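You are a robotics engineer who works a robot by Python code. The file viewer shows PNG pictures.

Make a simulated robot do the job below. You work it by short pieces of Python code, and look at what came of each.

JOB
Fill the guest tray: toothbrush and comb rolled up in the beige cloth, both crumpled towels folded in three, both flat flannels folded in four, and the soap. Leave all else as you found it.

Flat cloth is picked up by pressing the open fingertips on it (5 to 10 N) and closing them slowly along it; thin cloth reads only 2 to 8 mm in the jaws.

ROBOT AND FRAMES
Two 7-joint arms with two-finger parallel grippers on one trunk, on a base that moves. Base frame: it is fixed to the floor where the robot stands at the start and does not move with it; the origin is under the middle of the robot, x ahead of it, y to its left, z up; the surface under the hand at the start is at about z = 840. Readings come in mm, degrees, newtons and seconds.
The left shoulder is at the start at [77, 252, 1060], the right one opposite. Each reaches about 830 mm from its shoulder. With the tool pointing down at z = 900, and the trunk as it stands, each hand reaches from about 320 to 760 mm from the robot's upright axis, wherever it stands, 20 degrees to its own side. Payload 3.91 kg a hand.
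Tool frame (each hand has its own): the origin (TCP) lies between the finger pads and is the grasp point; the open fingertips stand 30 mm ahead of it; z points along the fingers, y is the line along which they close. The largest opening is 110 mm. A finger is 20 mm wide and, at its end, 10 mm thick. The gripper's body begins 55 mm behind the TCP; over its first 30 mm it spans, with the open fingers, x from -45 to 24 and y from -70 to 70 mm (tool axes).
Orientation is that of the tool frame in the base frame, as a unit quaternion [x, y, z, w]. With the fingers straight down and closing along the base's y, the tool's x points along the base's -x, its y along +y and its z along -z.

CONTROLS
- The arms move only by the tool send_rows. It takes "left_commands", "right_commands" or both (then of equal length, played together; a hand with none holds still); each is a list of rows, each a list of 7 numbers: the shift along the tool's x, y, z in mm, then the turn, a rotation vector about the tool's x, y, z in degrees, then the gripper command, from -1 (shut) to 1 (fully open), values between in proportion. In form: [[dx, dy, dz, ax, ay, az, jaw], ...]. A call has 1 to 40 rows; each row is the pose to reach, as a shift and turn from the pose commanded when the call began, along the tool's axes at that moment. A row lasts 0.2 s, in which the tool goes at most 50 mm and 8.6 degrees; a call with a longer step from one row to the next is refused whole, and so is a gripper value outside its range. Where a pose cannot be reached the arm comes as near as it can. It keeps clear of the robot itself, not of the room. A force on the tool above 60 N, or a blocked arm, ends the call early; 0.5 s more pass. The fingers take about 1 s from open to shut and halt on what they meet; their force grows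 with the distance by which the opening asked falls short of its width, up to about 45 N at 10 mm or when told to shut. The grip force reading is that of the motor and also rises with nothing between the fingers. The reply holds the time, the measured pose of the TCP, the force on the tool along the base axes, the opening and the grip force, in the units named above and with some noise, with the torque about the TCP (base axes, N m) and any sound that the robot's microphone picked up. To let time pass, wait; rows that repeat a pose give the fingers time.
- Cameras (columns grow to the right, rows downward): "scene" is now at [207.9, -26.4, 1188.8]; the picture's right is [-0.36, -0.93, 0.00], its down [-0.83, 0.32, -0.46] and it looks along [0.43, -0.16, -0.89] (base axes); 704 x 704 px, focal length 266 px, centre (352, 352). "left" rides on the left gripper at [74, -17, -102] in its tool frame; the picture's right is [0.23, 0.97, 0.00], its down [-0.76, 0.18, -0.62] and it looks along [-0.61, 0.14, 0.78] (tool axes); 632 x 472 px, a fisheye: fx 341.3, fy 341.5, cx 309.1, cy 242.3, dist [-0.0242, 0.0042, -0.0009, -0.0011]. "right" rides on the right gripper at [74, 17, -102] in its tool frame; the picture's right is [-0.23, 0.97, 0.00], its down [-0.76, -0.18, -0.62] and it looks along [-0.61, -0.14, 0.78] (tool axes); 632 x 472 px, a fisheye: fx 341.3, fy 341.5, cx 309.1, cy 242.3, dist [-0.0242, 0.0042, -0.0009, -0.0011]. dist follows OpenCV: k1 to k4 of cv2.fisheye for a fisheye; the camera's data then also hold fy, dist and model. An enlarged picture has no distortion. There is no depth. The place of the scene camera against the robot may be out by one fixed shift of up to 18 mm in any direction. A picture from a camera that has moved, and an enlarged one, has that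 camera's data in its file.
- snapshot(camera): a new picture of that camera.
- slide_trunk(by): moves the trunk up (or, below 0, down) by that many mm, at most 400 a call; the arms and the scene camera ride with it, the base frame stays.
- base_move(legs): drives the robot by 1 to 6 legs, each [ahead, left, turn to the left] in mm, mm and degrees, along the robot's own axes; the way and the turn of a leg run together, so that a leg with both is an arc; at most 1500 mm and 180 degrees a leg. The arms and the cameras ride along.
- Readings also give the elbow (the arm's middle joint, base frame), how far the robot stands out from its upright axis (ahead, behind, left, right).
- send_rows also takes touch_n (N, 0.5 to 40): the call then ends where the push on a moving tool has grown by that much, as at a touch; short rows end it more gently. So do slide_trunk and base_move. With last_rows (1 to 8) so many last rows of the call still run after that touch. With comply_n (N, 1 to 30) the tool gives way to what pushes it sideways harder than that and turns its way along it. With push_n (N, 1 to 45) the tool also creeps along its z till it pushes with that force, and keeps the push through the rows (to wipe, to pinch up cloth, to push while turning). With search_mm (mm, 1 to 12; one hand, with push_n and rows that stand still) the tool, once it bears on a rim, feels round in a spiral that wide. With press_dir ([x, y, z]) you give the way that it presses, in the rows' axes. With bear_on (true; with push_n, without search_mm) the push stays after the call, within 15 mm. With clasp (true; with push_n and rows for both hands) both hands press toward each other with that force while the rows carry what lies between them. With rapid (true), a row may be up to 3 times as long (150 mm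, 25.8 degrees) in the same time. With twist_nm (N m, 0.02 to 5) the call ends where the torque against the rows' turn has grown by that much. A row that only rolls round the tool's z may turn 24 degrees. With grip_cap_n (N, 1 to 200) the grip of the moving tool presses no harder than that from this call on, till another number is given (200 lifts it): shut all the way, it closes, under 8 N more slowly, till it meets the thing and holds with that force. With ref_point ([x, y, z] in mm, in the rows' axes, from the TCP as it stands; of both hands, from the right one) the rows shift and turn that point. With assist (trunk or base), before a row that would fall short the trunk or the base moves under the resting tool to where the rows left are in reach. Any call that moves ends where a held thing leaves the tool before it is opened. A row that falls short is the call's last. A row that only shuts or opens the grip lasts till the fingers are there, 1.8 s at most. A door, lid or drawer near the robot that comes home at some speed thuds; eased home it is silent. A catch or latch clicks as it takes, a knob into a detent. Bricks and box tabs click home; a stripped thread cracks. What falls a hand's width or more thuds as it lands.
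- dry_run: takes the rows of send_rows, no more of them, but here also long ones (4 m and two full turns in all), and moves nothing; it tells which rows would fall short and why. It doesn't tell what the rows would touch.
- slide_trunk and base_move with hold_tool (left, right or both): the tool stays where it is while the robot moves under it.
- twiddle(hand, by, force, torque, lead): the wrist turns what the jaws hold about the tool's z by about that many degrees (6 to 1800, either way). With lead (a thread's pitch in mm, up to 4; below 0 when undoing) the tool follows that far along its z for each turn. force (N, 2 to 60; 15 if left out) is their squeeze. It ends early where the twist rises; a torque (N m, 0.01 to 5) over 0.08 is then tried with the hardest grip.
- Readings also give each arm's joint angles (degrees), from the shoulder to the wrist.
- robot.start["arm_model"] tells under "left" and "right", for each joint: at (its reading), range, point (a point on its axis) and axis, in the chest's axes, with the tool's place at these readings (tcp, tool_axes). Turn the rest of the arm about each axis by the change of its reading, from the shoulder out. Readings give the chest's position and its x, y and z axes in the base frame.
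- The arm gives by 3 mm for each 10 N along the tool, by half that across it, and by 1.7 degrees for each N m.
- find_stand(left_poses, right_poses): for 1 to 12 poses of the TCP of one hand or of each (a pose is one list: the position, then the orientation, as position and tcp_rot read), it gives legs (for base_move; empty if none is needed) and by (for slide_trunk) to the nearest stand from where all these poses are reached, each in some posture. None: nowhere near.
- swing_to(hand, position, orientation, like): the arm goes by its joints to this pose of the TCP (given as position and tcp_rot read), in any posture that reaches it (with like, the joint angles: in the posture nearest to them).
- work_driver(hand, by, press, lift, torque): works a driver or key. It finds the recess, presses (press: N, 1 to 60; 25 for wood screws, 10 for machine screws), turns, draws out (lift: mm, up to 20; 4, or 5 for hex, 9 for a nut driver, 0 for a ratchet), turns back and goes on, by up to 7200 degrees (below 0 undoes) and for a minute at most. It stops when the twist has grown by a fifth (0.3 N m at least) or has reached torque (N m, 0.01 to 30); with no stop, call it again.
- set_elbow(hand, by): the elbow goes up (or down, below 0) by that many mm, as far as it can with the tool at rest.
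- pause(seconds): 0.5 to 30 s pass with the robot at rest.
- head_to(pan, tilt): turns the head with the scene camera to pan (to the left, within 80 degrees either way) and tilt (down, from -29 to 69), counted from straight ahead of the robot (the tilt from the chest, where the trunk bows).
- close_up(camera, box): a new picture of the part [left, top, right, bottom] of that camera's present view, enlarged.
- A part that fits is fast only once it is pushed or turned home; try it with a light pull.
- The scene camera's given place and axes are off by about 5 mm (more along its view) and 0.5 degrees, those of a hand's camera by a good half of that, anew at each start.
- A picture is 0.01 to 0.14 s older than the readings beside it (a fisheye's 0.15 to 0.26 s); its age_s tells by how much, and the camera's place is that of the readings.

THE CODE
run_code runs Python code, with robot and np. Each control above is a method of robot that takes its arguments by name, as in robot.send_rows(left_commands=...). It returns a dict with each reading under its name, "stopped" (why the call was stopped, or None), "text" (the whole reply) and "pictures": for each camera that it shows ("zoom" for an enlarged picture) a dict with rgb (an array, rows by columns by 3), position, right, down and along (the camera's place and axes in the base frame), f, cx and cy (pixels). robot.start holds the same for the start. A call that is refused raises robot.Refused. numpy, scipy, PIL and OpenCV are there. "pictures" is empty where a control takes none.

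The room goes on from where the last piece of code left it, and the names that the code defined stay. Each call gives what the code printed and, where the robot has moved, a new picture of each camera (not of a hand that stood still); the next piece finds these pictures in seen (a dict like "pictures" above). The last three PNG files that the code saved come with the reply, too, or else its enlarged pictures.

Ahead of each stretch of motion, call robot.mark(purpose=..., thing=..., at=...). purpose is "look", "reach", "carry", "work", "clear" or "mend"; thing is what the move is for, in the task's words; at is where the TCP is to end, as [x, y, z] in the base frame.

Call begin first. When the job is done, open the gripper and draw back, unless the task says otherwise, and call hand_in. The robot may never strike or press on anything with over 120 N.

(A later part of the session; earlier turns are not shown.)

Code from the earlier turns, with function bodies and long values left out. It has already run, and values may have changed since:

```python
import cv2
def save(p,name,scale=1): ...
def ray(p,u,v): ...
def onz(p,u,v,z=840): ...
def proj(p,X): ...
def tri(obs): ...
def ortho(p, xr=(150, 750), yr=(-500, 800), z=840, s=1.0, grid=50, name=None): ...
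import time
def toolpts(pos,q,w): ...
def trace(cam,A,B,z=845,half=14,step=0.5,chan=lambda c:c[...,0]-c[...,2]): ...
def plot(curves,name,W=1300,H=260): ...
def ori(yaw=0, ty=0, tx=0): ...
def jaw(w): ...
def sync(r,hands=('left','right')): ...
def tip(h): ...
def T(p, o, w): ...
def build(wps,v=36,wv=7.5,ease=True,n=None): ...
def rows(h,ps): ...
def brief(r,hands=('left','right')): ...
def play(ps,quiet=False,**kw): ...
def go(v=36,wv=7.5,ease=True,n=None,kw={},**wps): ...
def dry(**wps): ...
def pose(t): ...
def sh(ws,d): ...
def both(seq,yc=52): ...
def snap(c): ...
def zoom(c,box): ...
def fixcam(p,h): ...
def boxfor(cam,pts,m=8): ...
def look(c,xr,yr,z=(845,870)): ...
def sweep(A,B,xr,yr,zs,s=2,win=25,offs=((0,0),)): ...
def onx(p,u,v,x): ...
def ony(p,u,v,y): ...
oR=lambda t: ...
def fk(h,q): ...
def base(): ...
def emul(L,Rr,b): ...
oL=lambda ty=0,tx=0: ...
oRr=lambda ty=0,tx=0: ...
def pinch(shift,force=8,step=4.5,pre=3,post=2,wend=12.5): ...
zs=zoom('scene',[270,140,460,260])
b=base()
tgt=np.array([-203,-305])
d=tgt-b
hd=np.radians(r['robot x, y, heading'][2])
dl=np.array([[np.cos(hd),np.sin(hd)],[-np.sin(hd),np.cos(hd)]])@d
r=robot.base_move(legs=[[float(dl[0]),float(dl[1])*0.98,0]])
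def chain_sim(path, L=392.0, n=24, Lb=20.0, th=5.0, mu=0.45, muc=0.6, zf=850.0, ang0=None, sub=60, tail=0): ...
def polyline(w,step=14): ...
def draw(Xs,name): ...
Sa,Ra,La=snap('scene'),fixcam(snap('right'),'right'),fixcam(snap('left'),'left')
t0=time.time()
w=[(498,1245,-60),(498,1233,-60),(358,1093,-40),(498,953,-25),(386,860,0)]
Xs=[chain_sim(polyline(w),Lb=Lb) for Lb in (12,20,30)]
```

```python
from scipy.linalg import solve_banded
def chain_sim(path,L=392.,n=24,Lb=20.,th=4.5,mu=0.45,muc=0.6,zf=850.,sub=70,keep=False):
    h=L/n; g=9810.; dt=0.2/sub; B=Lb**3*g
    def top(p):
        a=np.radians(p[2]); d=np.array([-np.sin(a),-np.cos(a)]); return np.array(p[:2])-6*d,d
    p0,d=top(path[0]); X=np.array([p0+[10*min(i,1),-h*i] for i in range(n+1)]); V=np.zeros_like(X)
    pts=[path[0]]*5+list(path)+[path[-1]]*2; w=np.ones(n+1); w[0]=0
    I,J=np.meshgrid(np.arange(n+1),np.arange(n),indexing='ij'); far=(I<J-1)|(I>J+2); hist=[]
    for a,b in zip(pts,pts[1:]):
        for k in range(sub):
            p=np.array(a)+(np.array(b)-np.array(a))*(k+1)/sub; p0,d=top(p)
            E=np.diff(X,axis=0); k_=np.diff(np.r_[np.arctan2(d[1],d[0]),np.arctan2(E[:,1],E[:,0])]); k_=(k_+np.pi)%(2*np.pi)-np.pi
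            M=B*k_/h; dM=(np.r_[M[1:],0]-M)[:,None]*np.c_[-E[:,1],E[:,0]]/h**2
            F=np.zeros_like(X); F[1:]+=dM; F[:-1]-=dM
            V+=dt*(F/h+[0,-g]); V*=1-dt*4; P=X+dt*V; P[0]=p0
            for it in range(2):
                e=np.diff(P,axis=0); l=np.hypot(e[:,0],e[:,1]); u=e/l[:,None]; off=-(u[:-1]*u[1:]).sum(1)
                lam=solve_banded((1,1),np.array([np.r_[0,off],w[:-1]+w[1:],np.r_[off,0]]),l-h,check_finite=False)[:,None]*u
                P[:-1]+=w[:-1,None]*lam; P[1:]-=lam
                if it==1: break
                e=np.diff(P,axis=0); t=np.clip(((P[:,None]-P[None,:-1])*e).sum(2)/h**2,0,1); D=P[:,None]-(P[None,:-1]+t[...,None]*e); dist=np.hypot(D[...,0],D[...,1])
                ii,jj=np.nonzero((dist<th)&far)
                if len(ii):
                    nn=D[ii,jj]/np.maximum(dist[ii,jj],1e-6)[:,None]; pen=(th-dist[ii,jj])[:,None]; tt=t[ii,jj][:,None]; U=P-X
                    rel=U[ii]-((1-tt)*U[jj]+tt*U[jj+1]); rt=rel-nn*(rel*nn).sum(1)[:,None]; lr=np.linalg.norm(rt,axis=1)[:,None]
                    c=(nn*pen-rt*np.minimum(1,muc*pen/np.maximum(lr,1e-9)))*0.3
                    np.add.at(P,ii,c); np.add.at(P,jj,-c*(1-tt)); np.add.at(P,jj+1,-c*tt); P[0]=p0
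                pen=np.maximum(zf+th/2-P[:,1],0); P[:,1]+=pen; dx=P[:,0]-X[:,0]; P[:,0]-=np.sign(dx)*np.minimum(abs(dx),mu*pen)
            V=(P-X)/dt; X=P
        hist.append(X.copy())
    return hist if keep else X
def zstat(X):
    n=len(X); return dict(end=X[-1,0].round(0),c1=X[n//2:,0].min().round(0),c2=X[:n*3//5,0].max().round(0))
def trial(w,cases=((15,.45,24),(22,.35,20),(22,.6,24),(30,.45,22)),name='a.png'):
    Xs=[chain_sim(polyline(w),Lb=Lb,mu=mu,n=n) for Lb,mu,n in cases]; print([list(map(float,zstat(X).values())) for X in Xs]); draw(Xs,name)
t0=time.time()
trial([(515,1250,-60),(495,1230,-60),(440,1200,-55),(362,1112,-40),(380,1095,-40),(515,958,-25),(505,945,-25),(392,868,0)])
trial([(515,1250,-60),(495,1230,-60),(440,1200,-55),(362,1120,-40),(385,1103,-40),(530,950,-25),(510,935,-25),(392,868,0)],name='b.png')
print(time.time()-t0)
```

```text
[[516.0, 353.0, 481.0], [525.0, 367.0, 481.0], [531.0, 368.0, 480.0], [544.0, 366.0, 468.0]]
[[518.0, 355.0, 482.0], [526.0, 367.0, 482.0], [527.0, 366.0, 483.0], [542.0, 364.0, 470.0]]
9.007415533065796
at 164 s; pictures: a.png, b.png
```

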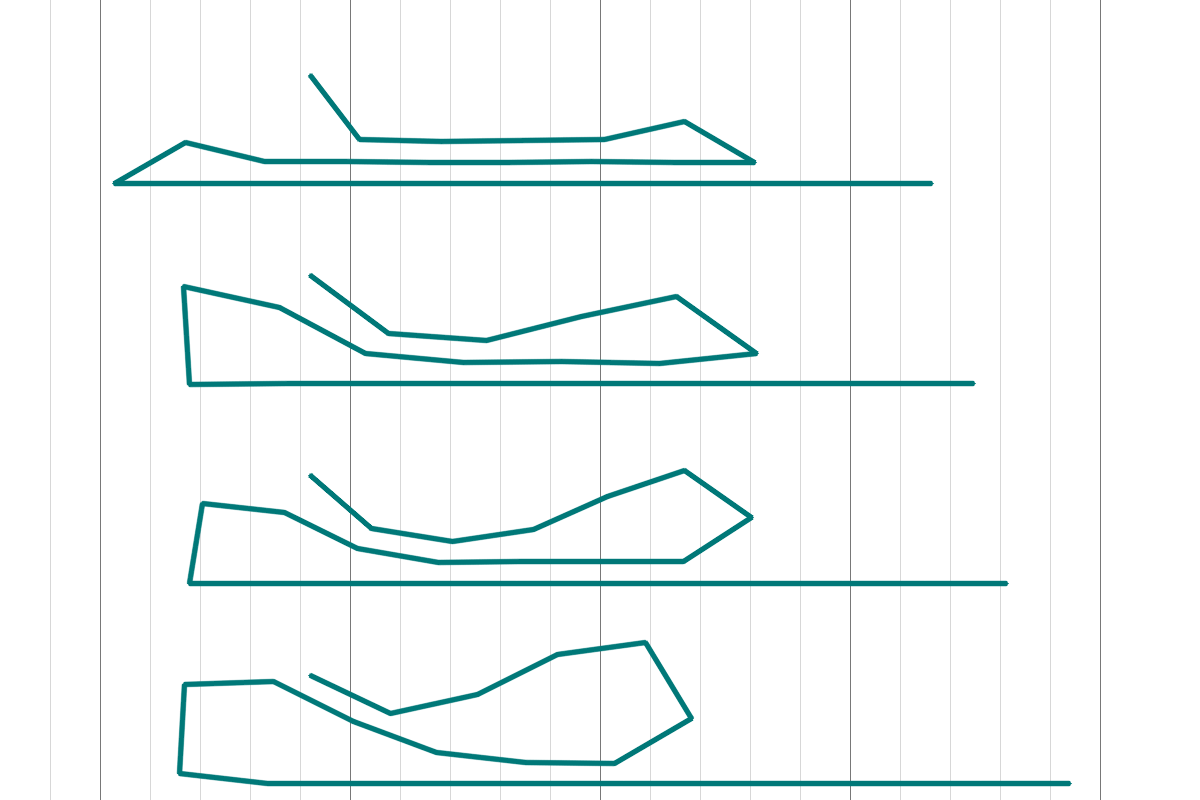

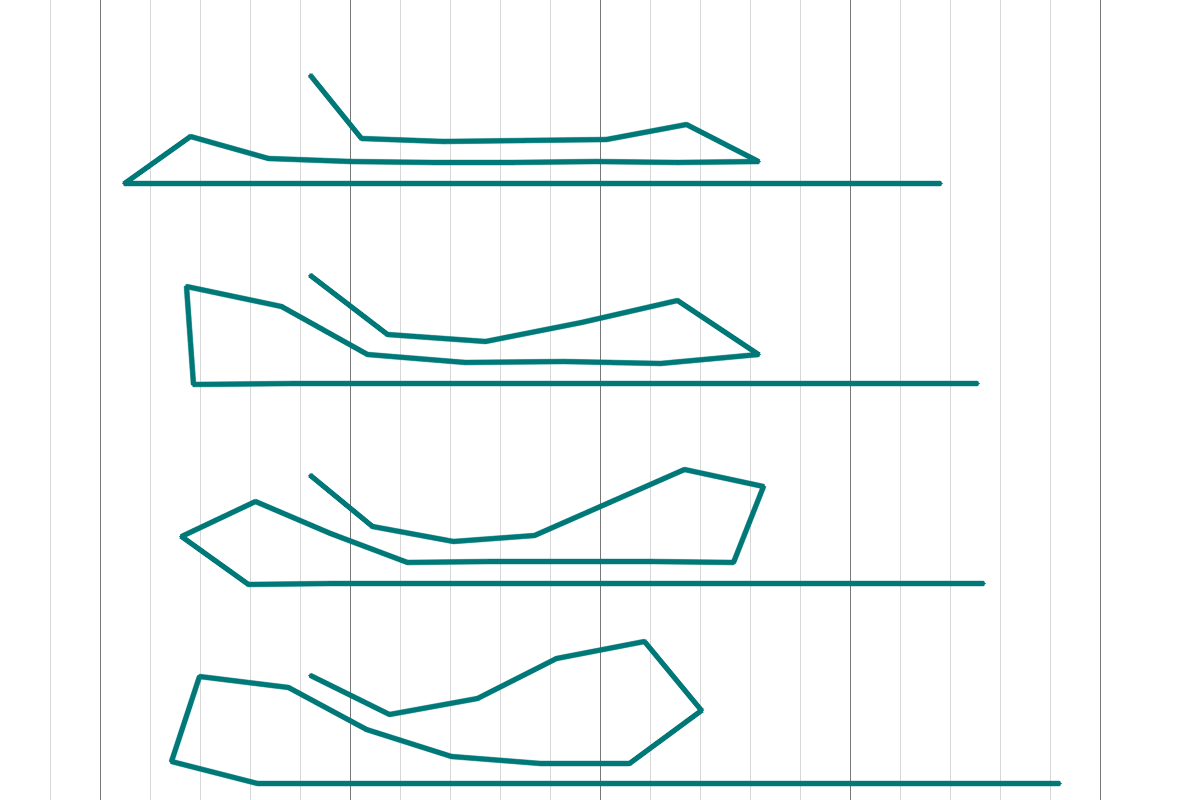

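```python
wA=[(492,1252,-60),(470,1232,-60),(415,1203,-55),(368,1145,-42),(388,1118,-40),(530,972,-25),(522,955,-22),(402,868,0)]
trial(wA)
wB=[(495,1245,-60),(465,1224,-60),(410,1200,-55),(375,1150,-42),(392,1116,-40),(535,972,-25),(525,950,-22),(402,868,0)]
trial(wB,name='b.png')
```

```text
[[497.0, 350.0, 494.0], [480.0, 363.0, 504.0], [437.0, 351.0, 478.0], [416.0, 416.0, 592.0]]
[[501.0, 354.0, 494.0], [484.0, 366.0, 509.0], [442.0, 352.0, 479.0], [520.0, 365.0, 485.0]]
at 164 s; pictures: a.png, b.png
```

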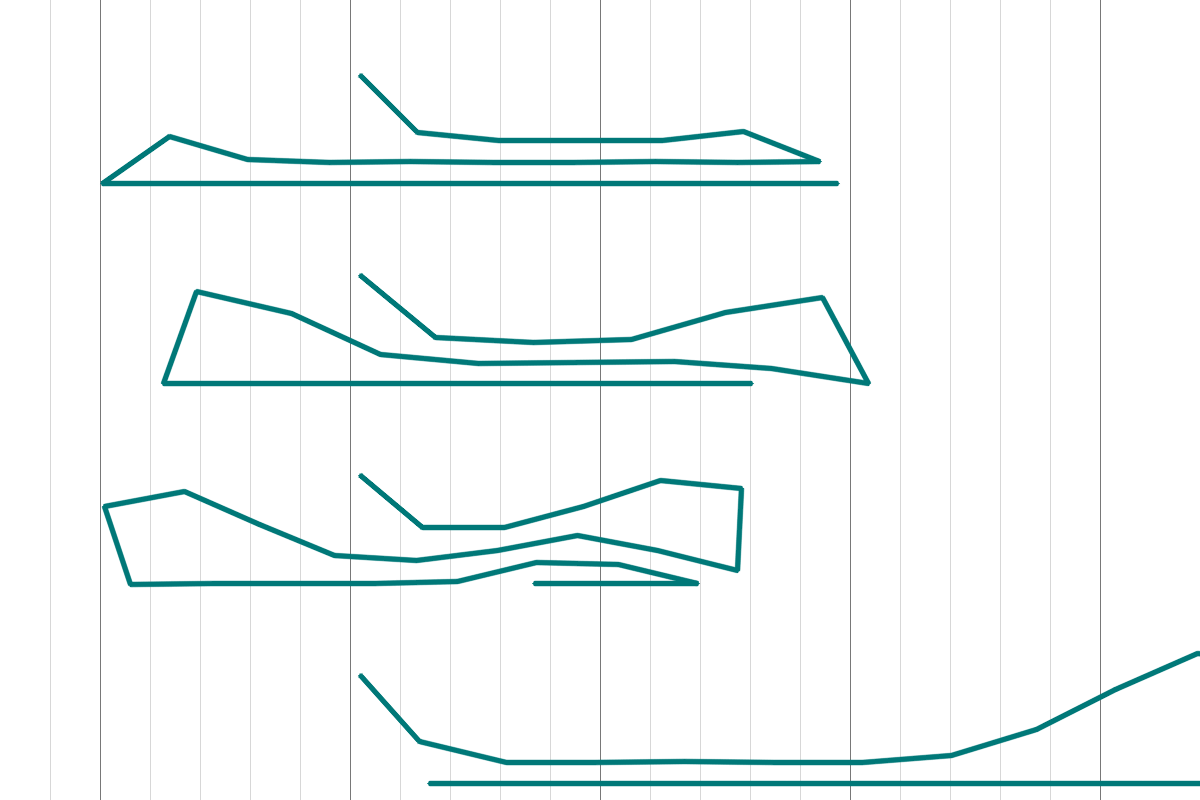

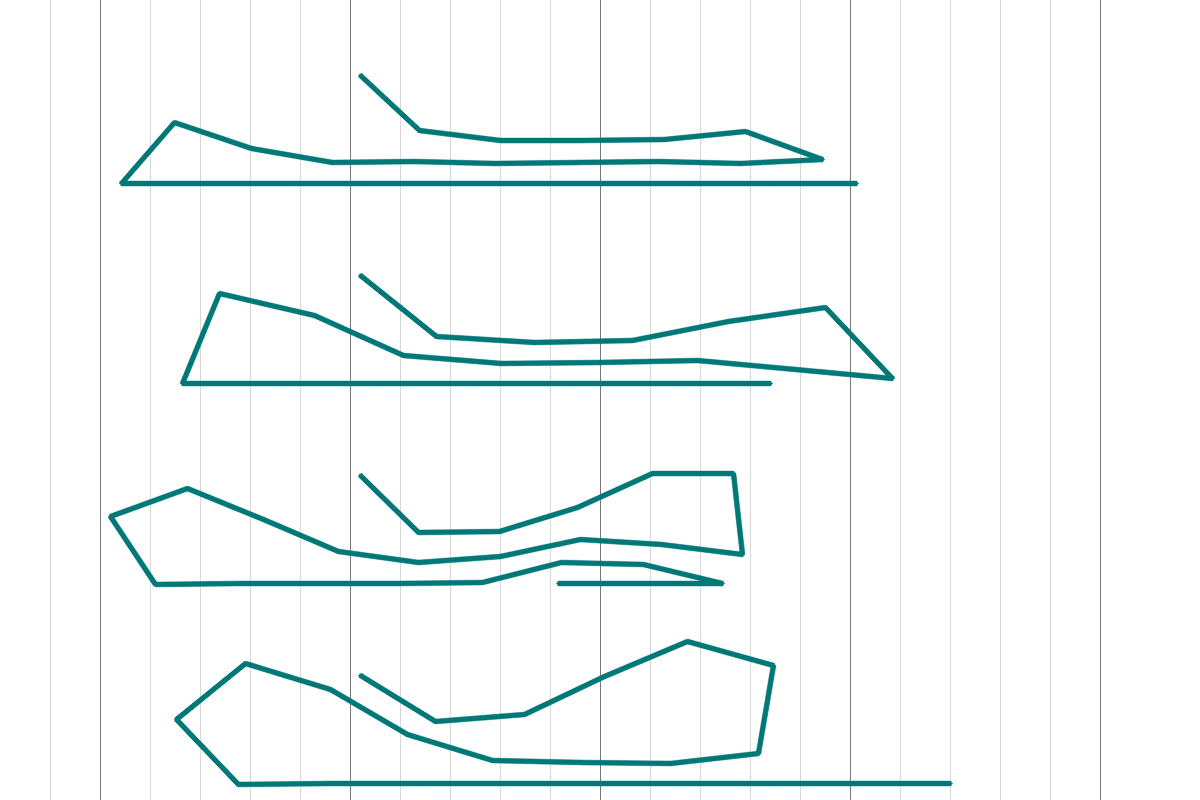

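```python
print([onz(Sa,u,v,895).round(0) for u,v in[(262,258),(457,258),(352,266)]])
robot.mark(purpose='work',thing='teal towel',at=[400,-207,890])
def lay(ws,yc,half=108,skew=2.4,**k):
    return go(left=[T((x+skew,yc+half,z),oL(t,0),0) for x,z,t in ws],right=[T((x-skew,yc-half,z),oRr(t,0),0) for x,z,t in ws],**k)
YC=-315
r=lay([(560,1275,-64),(575,1248,-62),(540,1226,-60),(460,1203,-55),(398,1150,-42)],YC,v=[18,10,12,14,14])
La,Ra=fixcam(snap('left'),'left'),fixcam(snap('right'),'right')
save(np.hstack([ortho(La,(320,620),(-500,-140),z=854,s=2,grid=20),ortho(Ra,(320,620),(-500,-140),z=854,s=2,grid=20)]),'a.png')
save(zoom('scene',[250,130,470,300]),'c.png',1.3)
```

```text
[array([ 368., -159.,  895.]), array([ 361., -485.,  895.]), array([ 346., -309.,  895.])]
left tcp [380.3, -207.2, 1171.3] tip [ 400.3 -207.2 1149. ] F [0.2, 0.1, -0.5] w 4.5 gf 6.4 j [146.1, 25.6, -78.9, 94.3, 74.0, -95.1, -22.7]
right tcp [376.0, -423.7, 1171.6] tip [ 396.1 -423.6 1149.3] F [-0.2, 1.1, 0.3] w 4.8 gf 7.3 j [147.0, 28.6, -80.1, 95.9, -104.1, 92.3, -25.0]
t 169.2 stopped None base [-204.8, -299.3, -1.0] chest [-149.0, -298.8, 1079.3] ["left joints allow a turn about the tool's z of: [150.0, -200.0]", "right joints allow a turn about the tool's z of: [200.0, -140.0]"]
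at 170 s; pictures: scene, right, left, a.png, c.png
```

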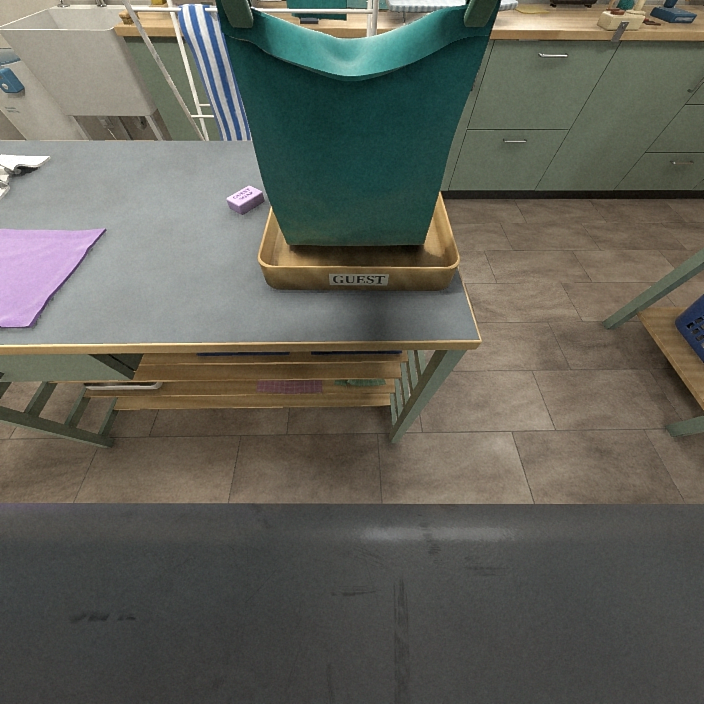

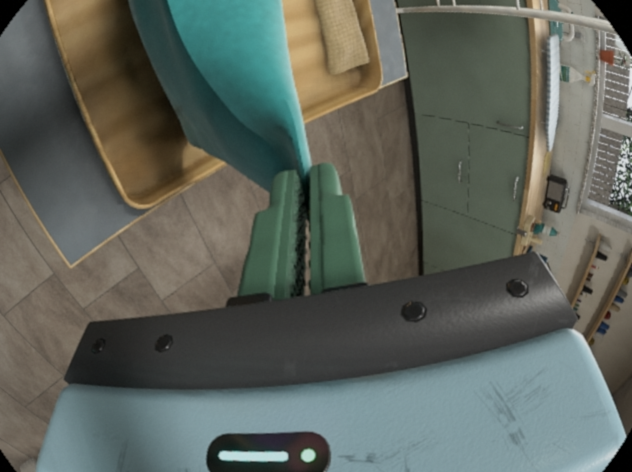

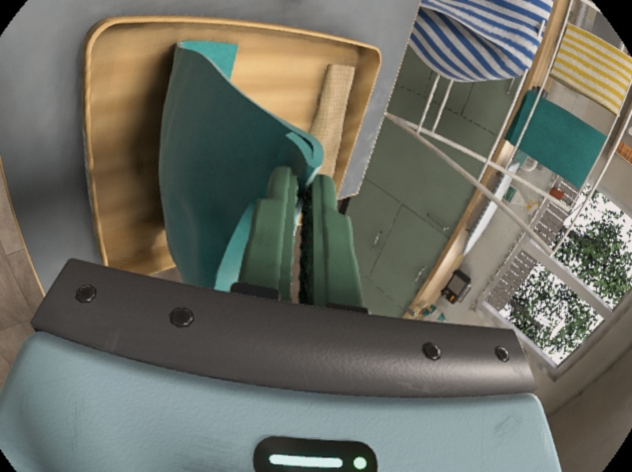

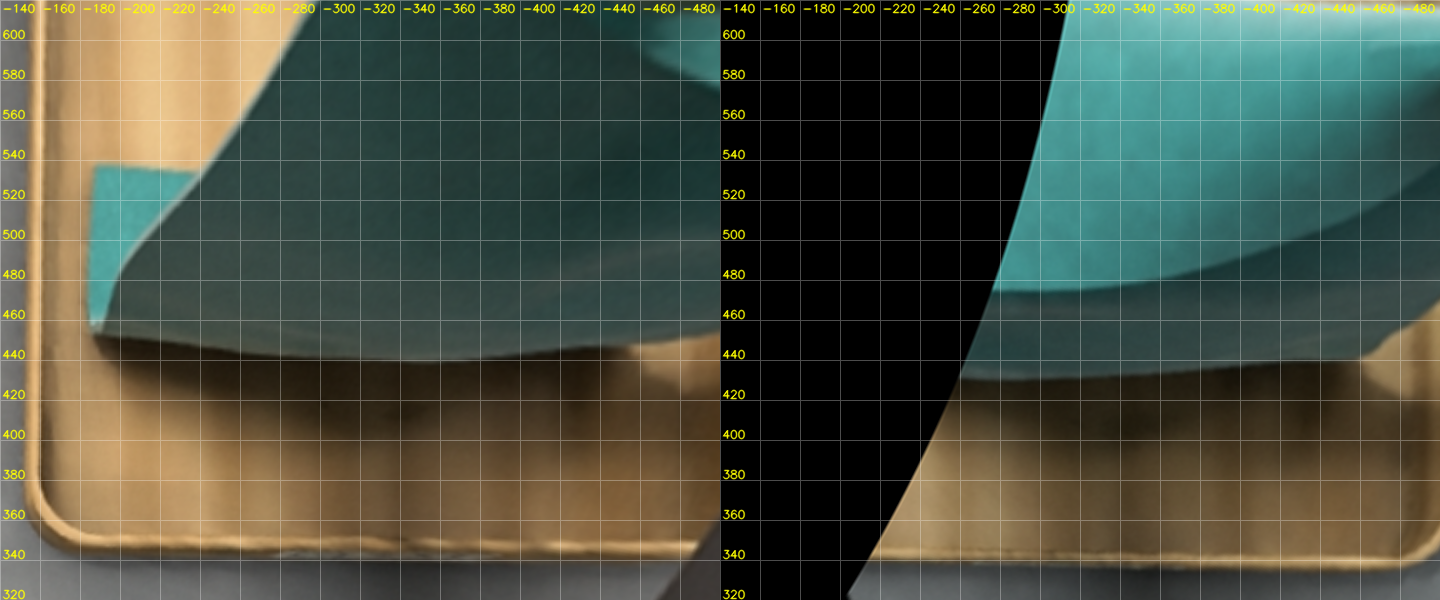

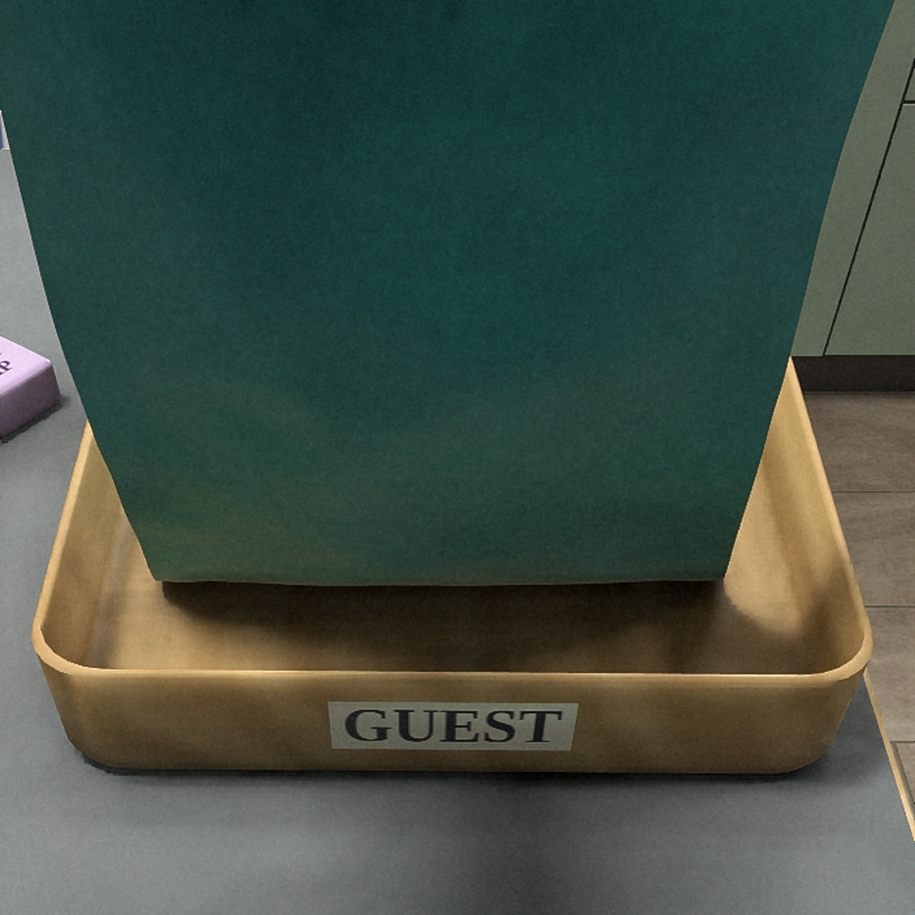

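```python
r=lay([(400,1138,-42),(428,1116,-41),(490,1058,-36),(545,1002,-34)],YC,v=[8,12,14,14])
La,Ra=fixcam(snap('left'),'left'),fixcam(snap('right'),'right')
save(np.hstack([ortho(La,(320,620),(-500,-140),z=858,s=2,grid=20),ortho(Ra,(320,620),(-500,-140),z=858,s=2,grid=20)]),'a.png')
save(zoom('scene',[250,130,470,300]),'c.png',1.3)
```

```text
left tcp [530.4, -206.5, 1026.7] tip [ 547.2 -206.4 1001.8] F [0.0, 0.0, -0.3] w 4.5 gf 6.1 j [131.7, 13.6, -85.8, 59.4, 69.7, -77.4, -41.9]
right tcp [525.7, -422.8, 1026.6] tip [ 542.6 -422.8 1001.8] F [-0.5, 0.8, 0.5] w 4.8 gf 6.7 j [132.2, 15.5, -86.9, 61.2, -108.5, 75.5, -43.4]
t 174.1 stopped None base [-204.8, -299.3, -1.0] chest [-148.7, -298.9, 1078.5] ["left joints allow a turn about the tool's z of: [130.0, -220.0]", "right joints allow a turn about the tool's z of: [220.0, -130.0]"]
at 175 s; pictures: scene, right, left, a.png, c.png
```

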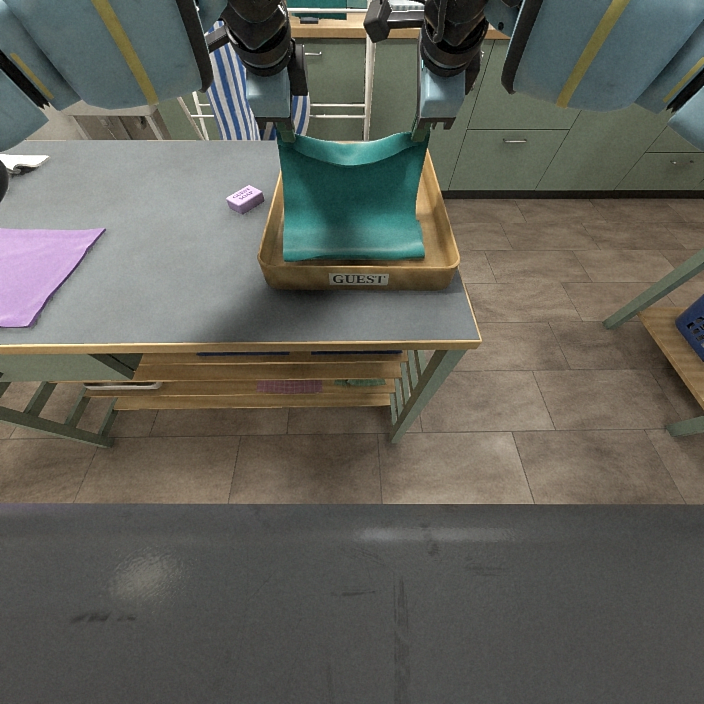

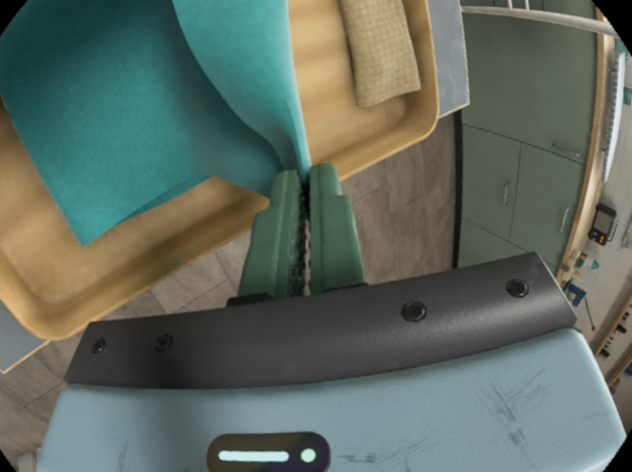

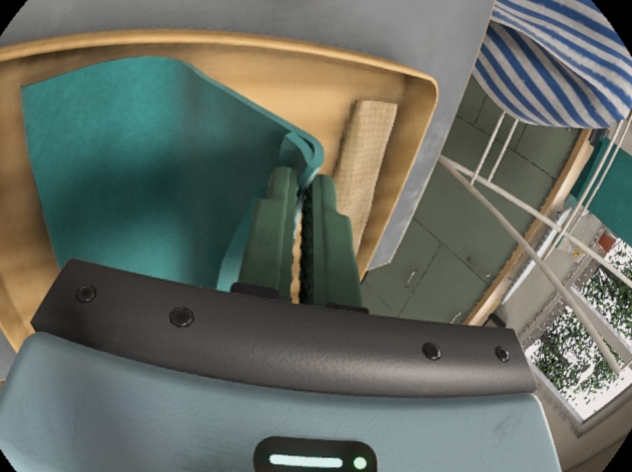

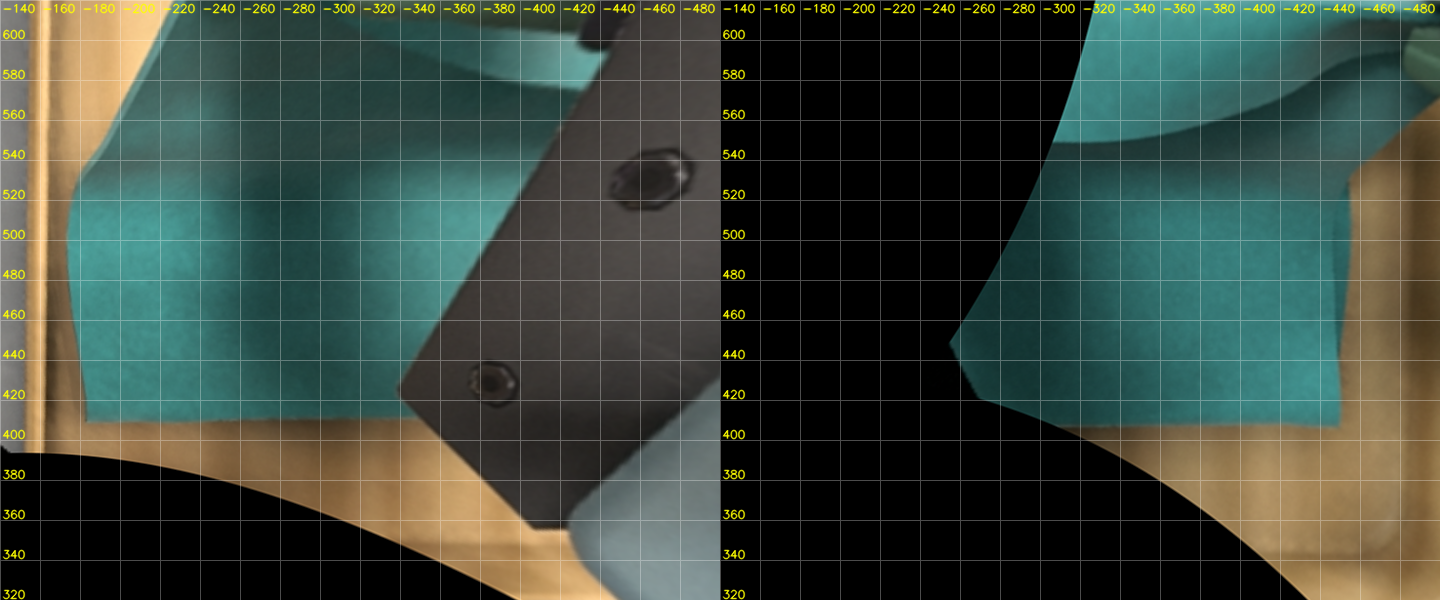

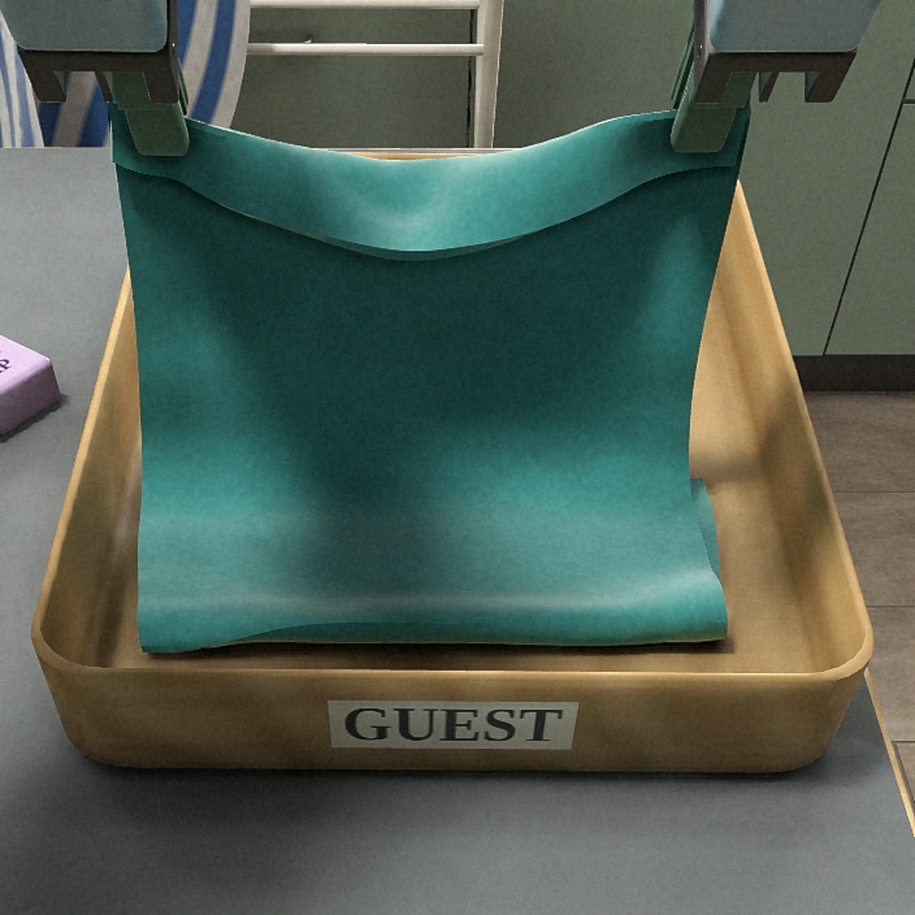

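```python
r=lay([(561,984,-33),(553,962,-28),(502,912,-16),(462,882,-6),(444,868,0)],-320,v=[10,12,14,13,9])
La,Ra=fixcam(snap('left'),'left'),fixcam(snap('right'),'right')
save(np.hstack([ortho(La,(320,620),(-500,-140),z=864,s=2,grid=20),ortho(Ra,(320,620),(-500,-140),z=864,s=2,grid=20)]),'a.png')
save(zoom('scene',[250,130,470,300]),'c.png',1.3)
```

```text
left tcp [446.2, -212.2, 898.3] tip [ 446.1 -212.1  868.3] F [1.0, 0.2, 2.1] w 4.5 gf 6.8 j [120.9, 10.7, -83.6, 53.8, 85.6, -94.7, -46.1]
right tcp [442.1, -427.4, 898.0] tip [ 442.1 -427.3  868. ] F [0.1, 0.0, 1.8] w 4.9 gf 7.7 j [121.9, 14.1, -86.1, 56.8, -92.0, 93.1, -48.6]
t 178.1 stopped None base [-204.8, -299.3, -1.0] chest [-149.1, -298.9, 1079.4] ["left joints allow a turn about the tool's z of: [120.0, -220.0]", "right joints allow a turn about the tool's z of: [220.0, -120.0]"]
at 179 s; pictures: scene, right, left, a.png, c.png
```

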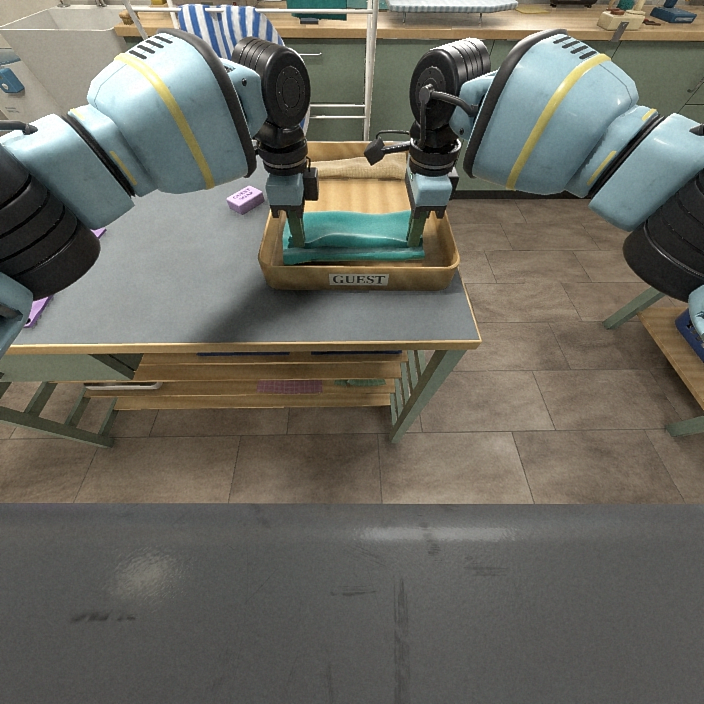

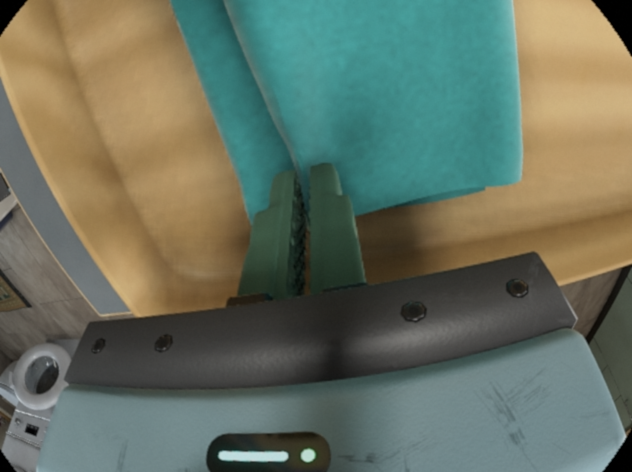

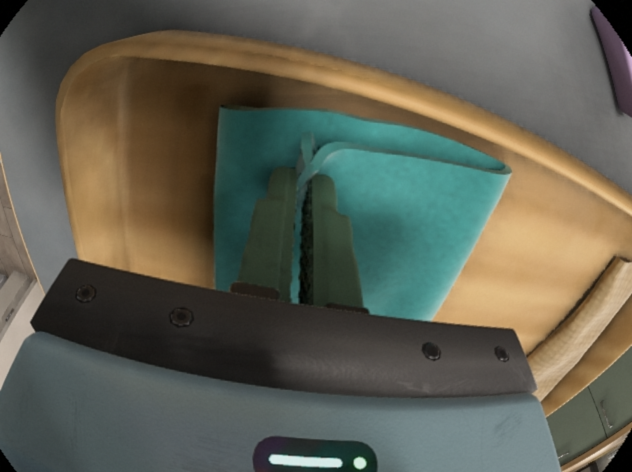

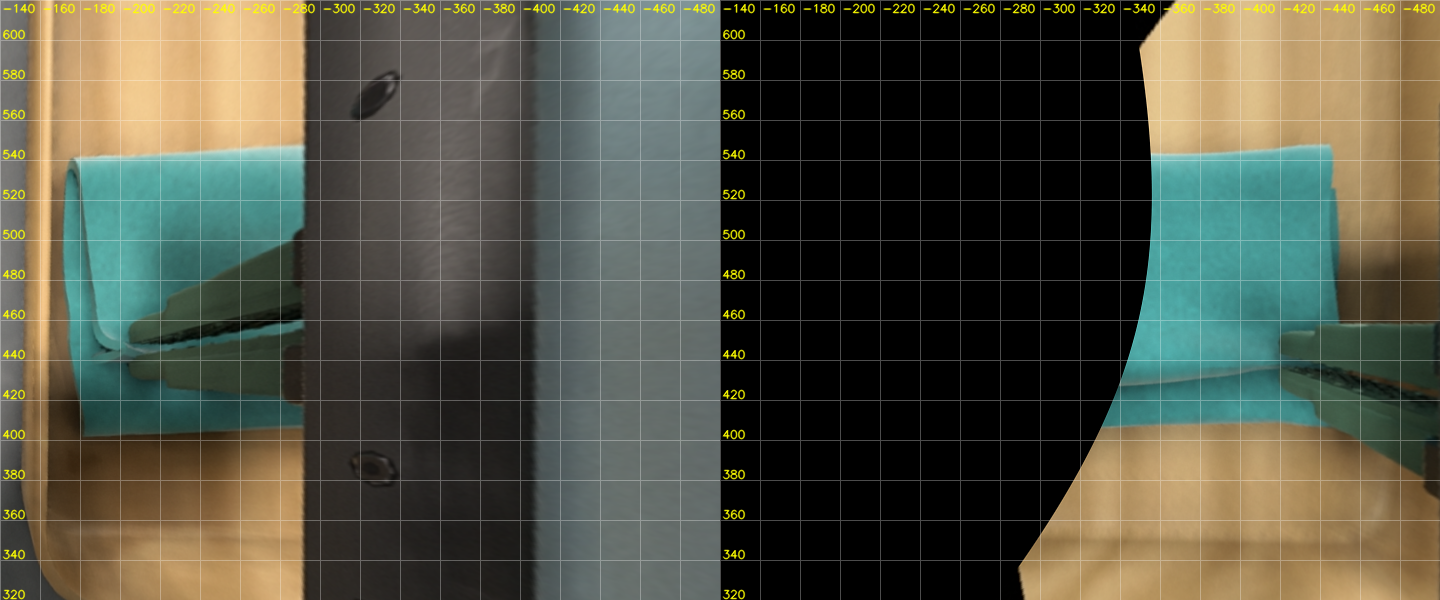

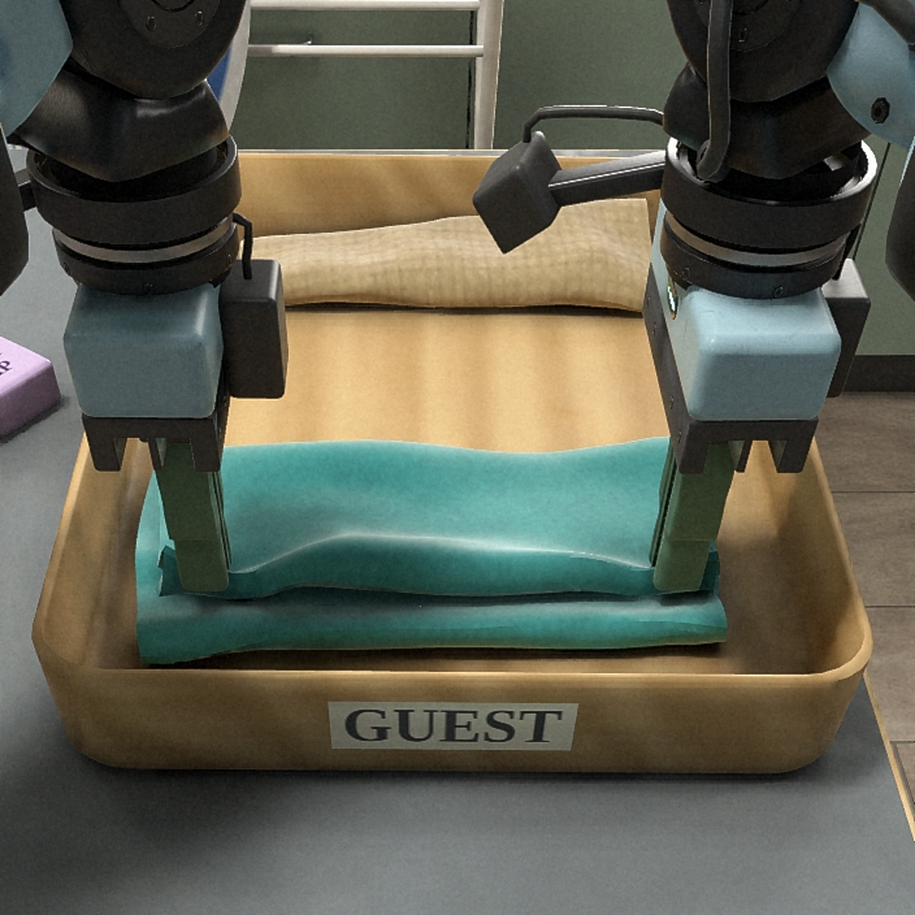

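```python
a=zoom('left',[250,100,370,220]); save(a['rgb'][::-1,::-1].copy(),'a.png',1.3)
save(zoom('scene',[275,210,345,275]),'b.png',1.3)
save(zoom('scene',[365,210,435,275]),'c.png',1.3)
dry(left=[T((452,-212,868),oL(10,0),0),T((452,-212,868),oL(15,0),0),T((452,-212,868),oL(20,0),0)],right=[T((448,-427,868),oRr(10,0),0),T((448,-427,868),oRr(15,0),0),T((448,-427,868),oRr(20,0),0)])
```

```text
left hand would fall short: row 2, 3 (row 2: the arm is stretched; short by 3.0 mm and 4.0 degrees; no clear posture reaches the last pose from here; it does with the base 100.0 mm ahead and 0.0 to the left; it does with the tool turned by [0.0, -30.0, 0.0] degrees about the base axes; with assist the robot looks for a place from which the rows are in reach)
right hand would fall short: row 2, 3 (row 2: the arm is stretched; short by 3.0 mm and 3.0 degrees; no clear posture reaches the last pose from here; it does with the base 100.0 mm ahead and 0.0 to the left; it does with the tool turned by [20.0, -21.0, -7.0] degrees about the base axes; with assist the robot looks for a place from which the rows are in reach)
at 179 s; pictures: scene, a.png, b.png, c.png
```

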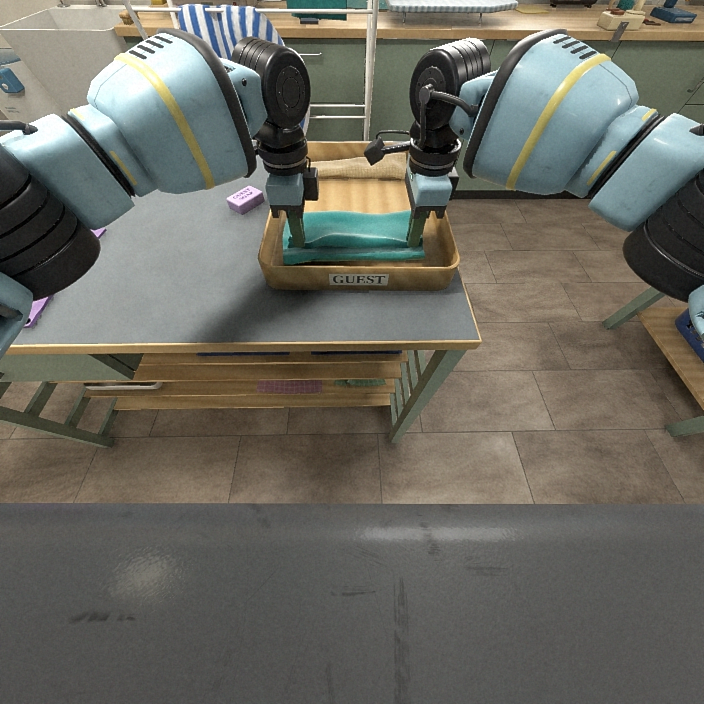

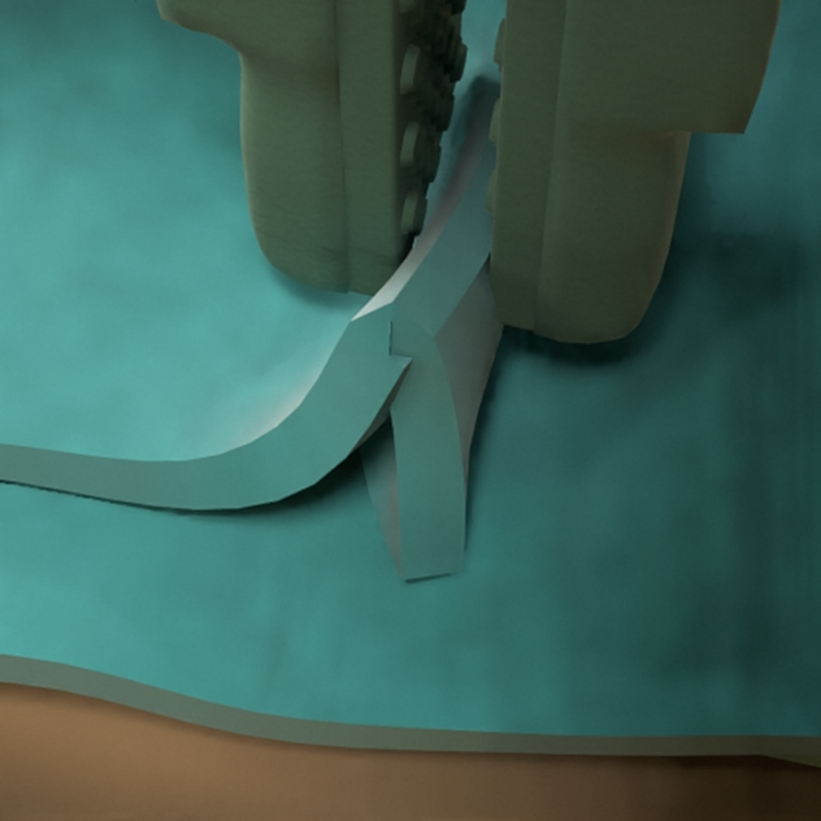

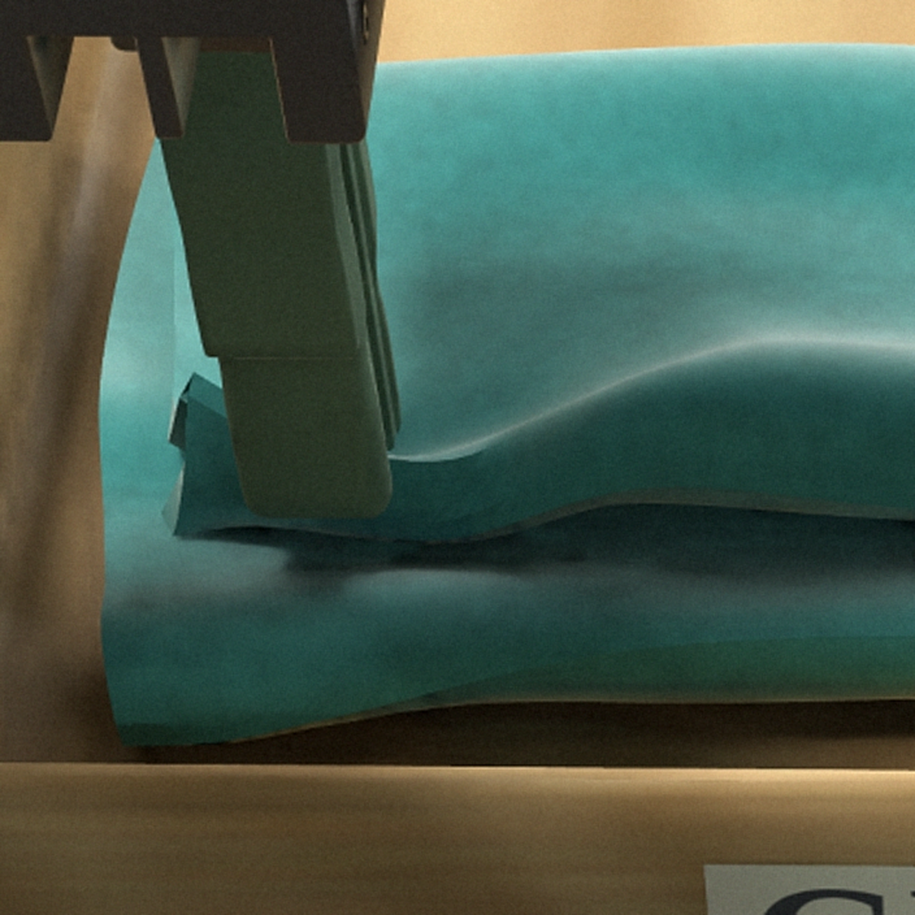

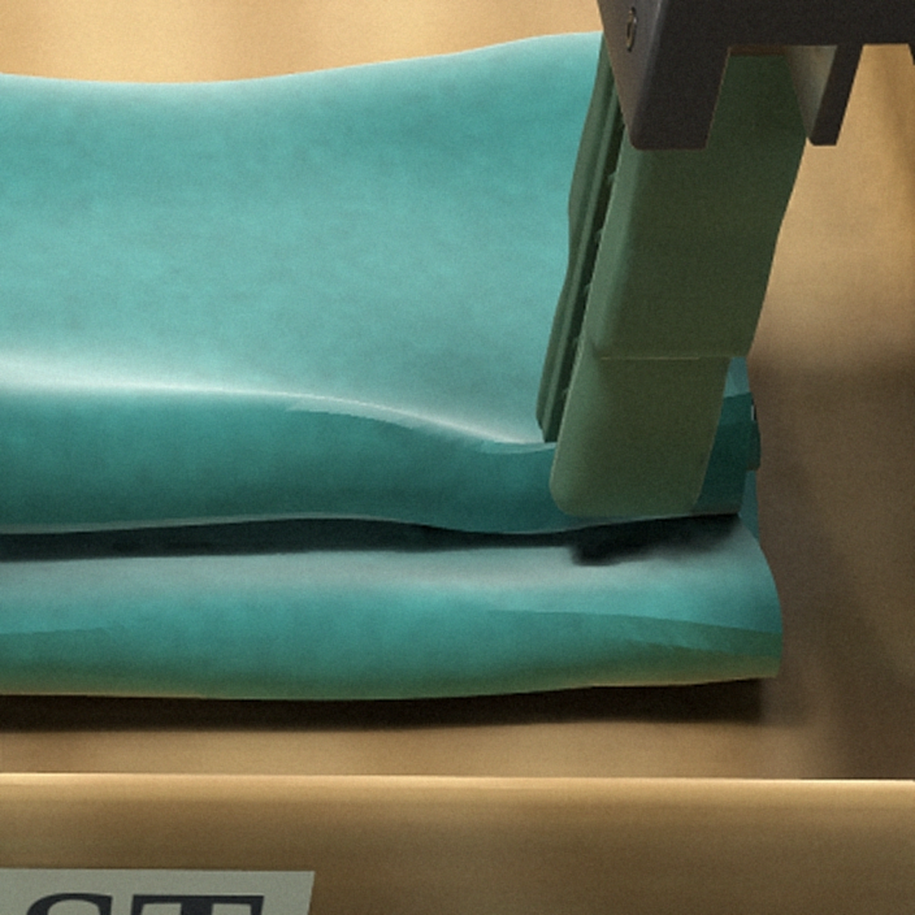

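```python
r=lay([(440,884,3),(428,900,10),(421,896,14),(427,884,14),(442,872,12)],-319,v=[8,9,7,6,6],wv=4)
a=zoom('left',[230,80,390,240]); save(a['rgb'][::-1,::-1].copy(),'a.png',1.3)
save(zoom('scene',[270,180,440,290]),'c.png',1.4)
```

```text
left tcp [450.0, -210.4, 901.2] tip [ 443.7 -210.4  871.9] F [-0.5, 0.2, 0.6] w 4.4 gf 6.1 j [122.0, -2.5, -82.3, 23.6, 88.7, -104.0, -62.1]
right tcp [445.9, -426.8, 900.8] tip [ 439.6 -426.8  871.5] F [0.0, 0.4, 0.3] w 4.7 gf 6.8 j [122.6, 1.2, -86.4, 28.4, -87.4, 103.3, -63.3]
t 181.5 stopped None base [-204.8, -299.3, -1.0] chest [-149.1, -299.0, 1079.4] ["left joints allow a turn about the tool's z of: [110.0, -230.0]", "right joints allow a turn about the tool's z of: [230.0, -110.0]"]
at 182 s; pictures: scene, right, left, a.png, c.png
```

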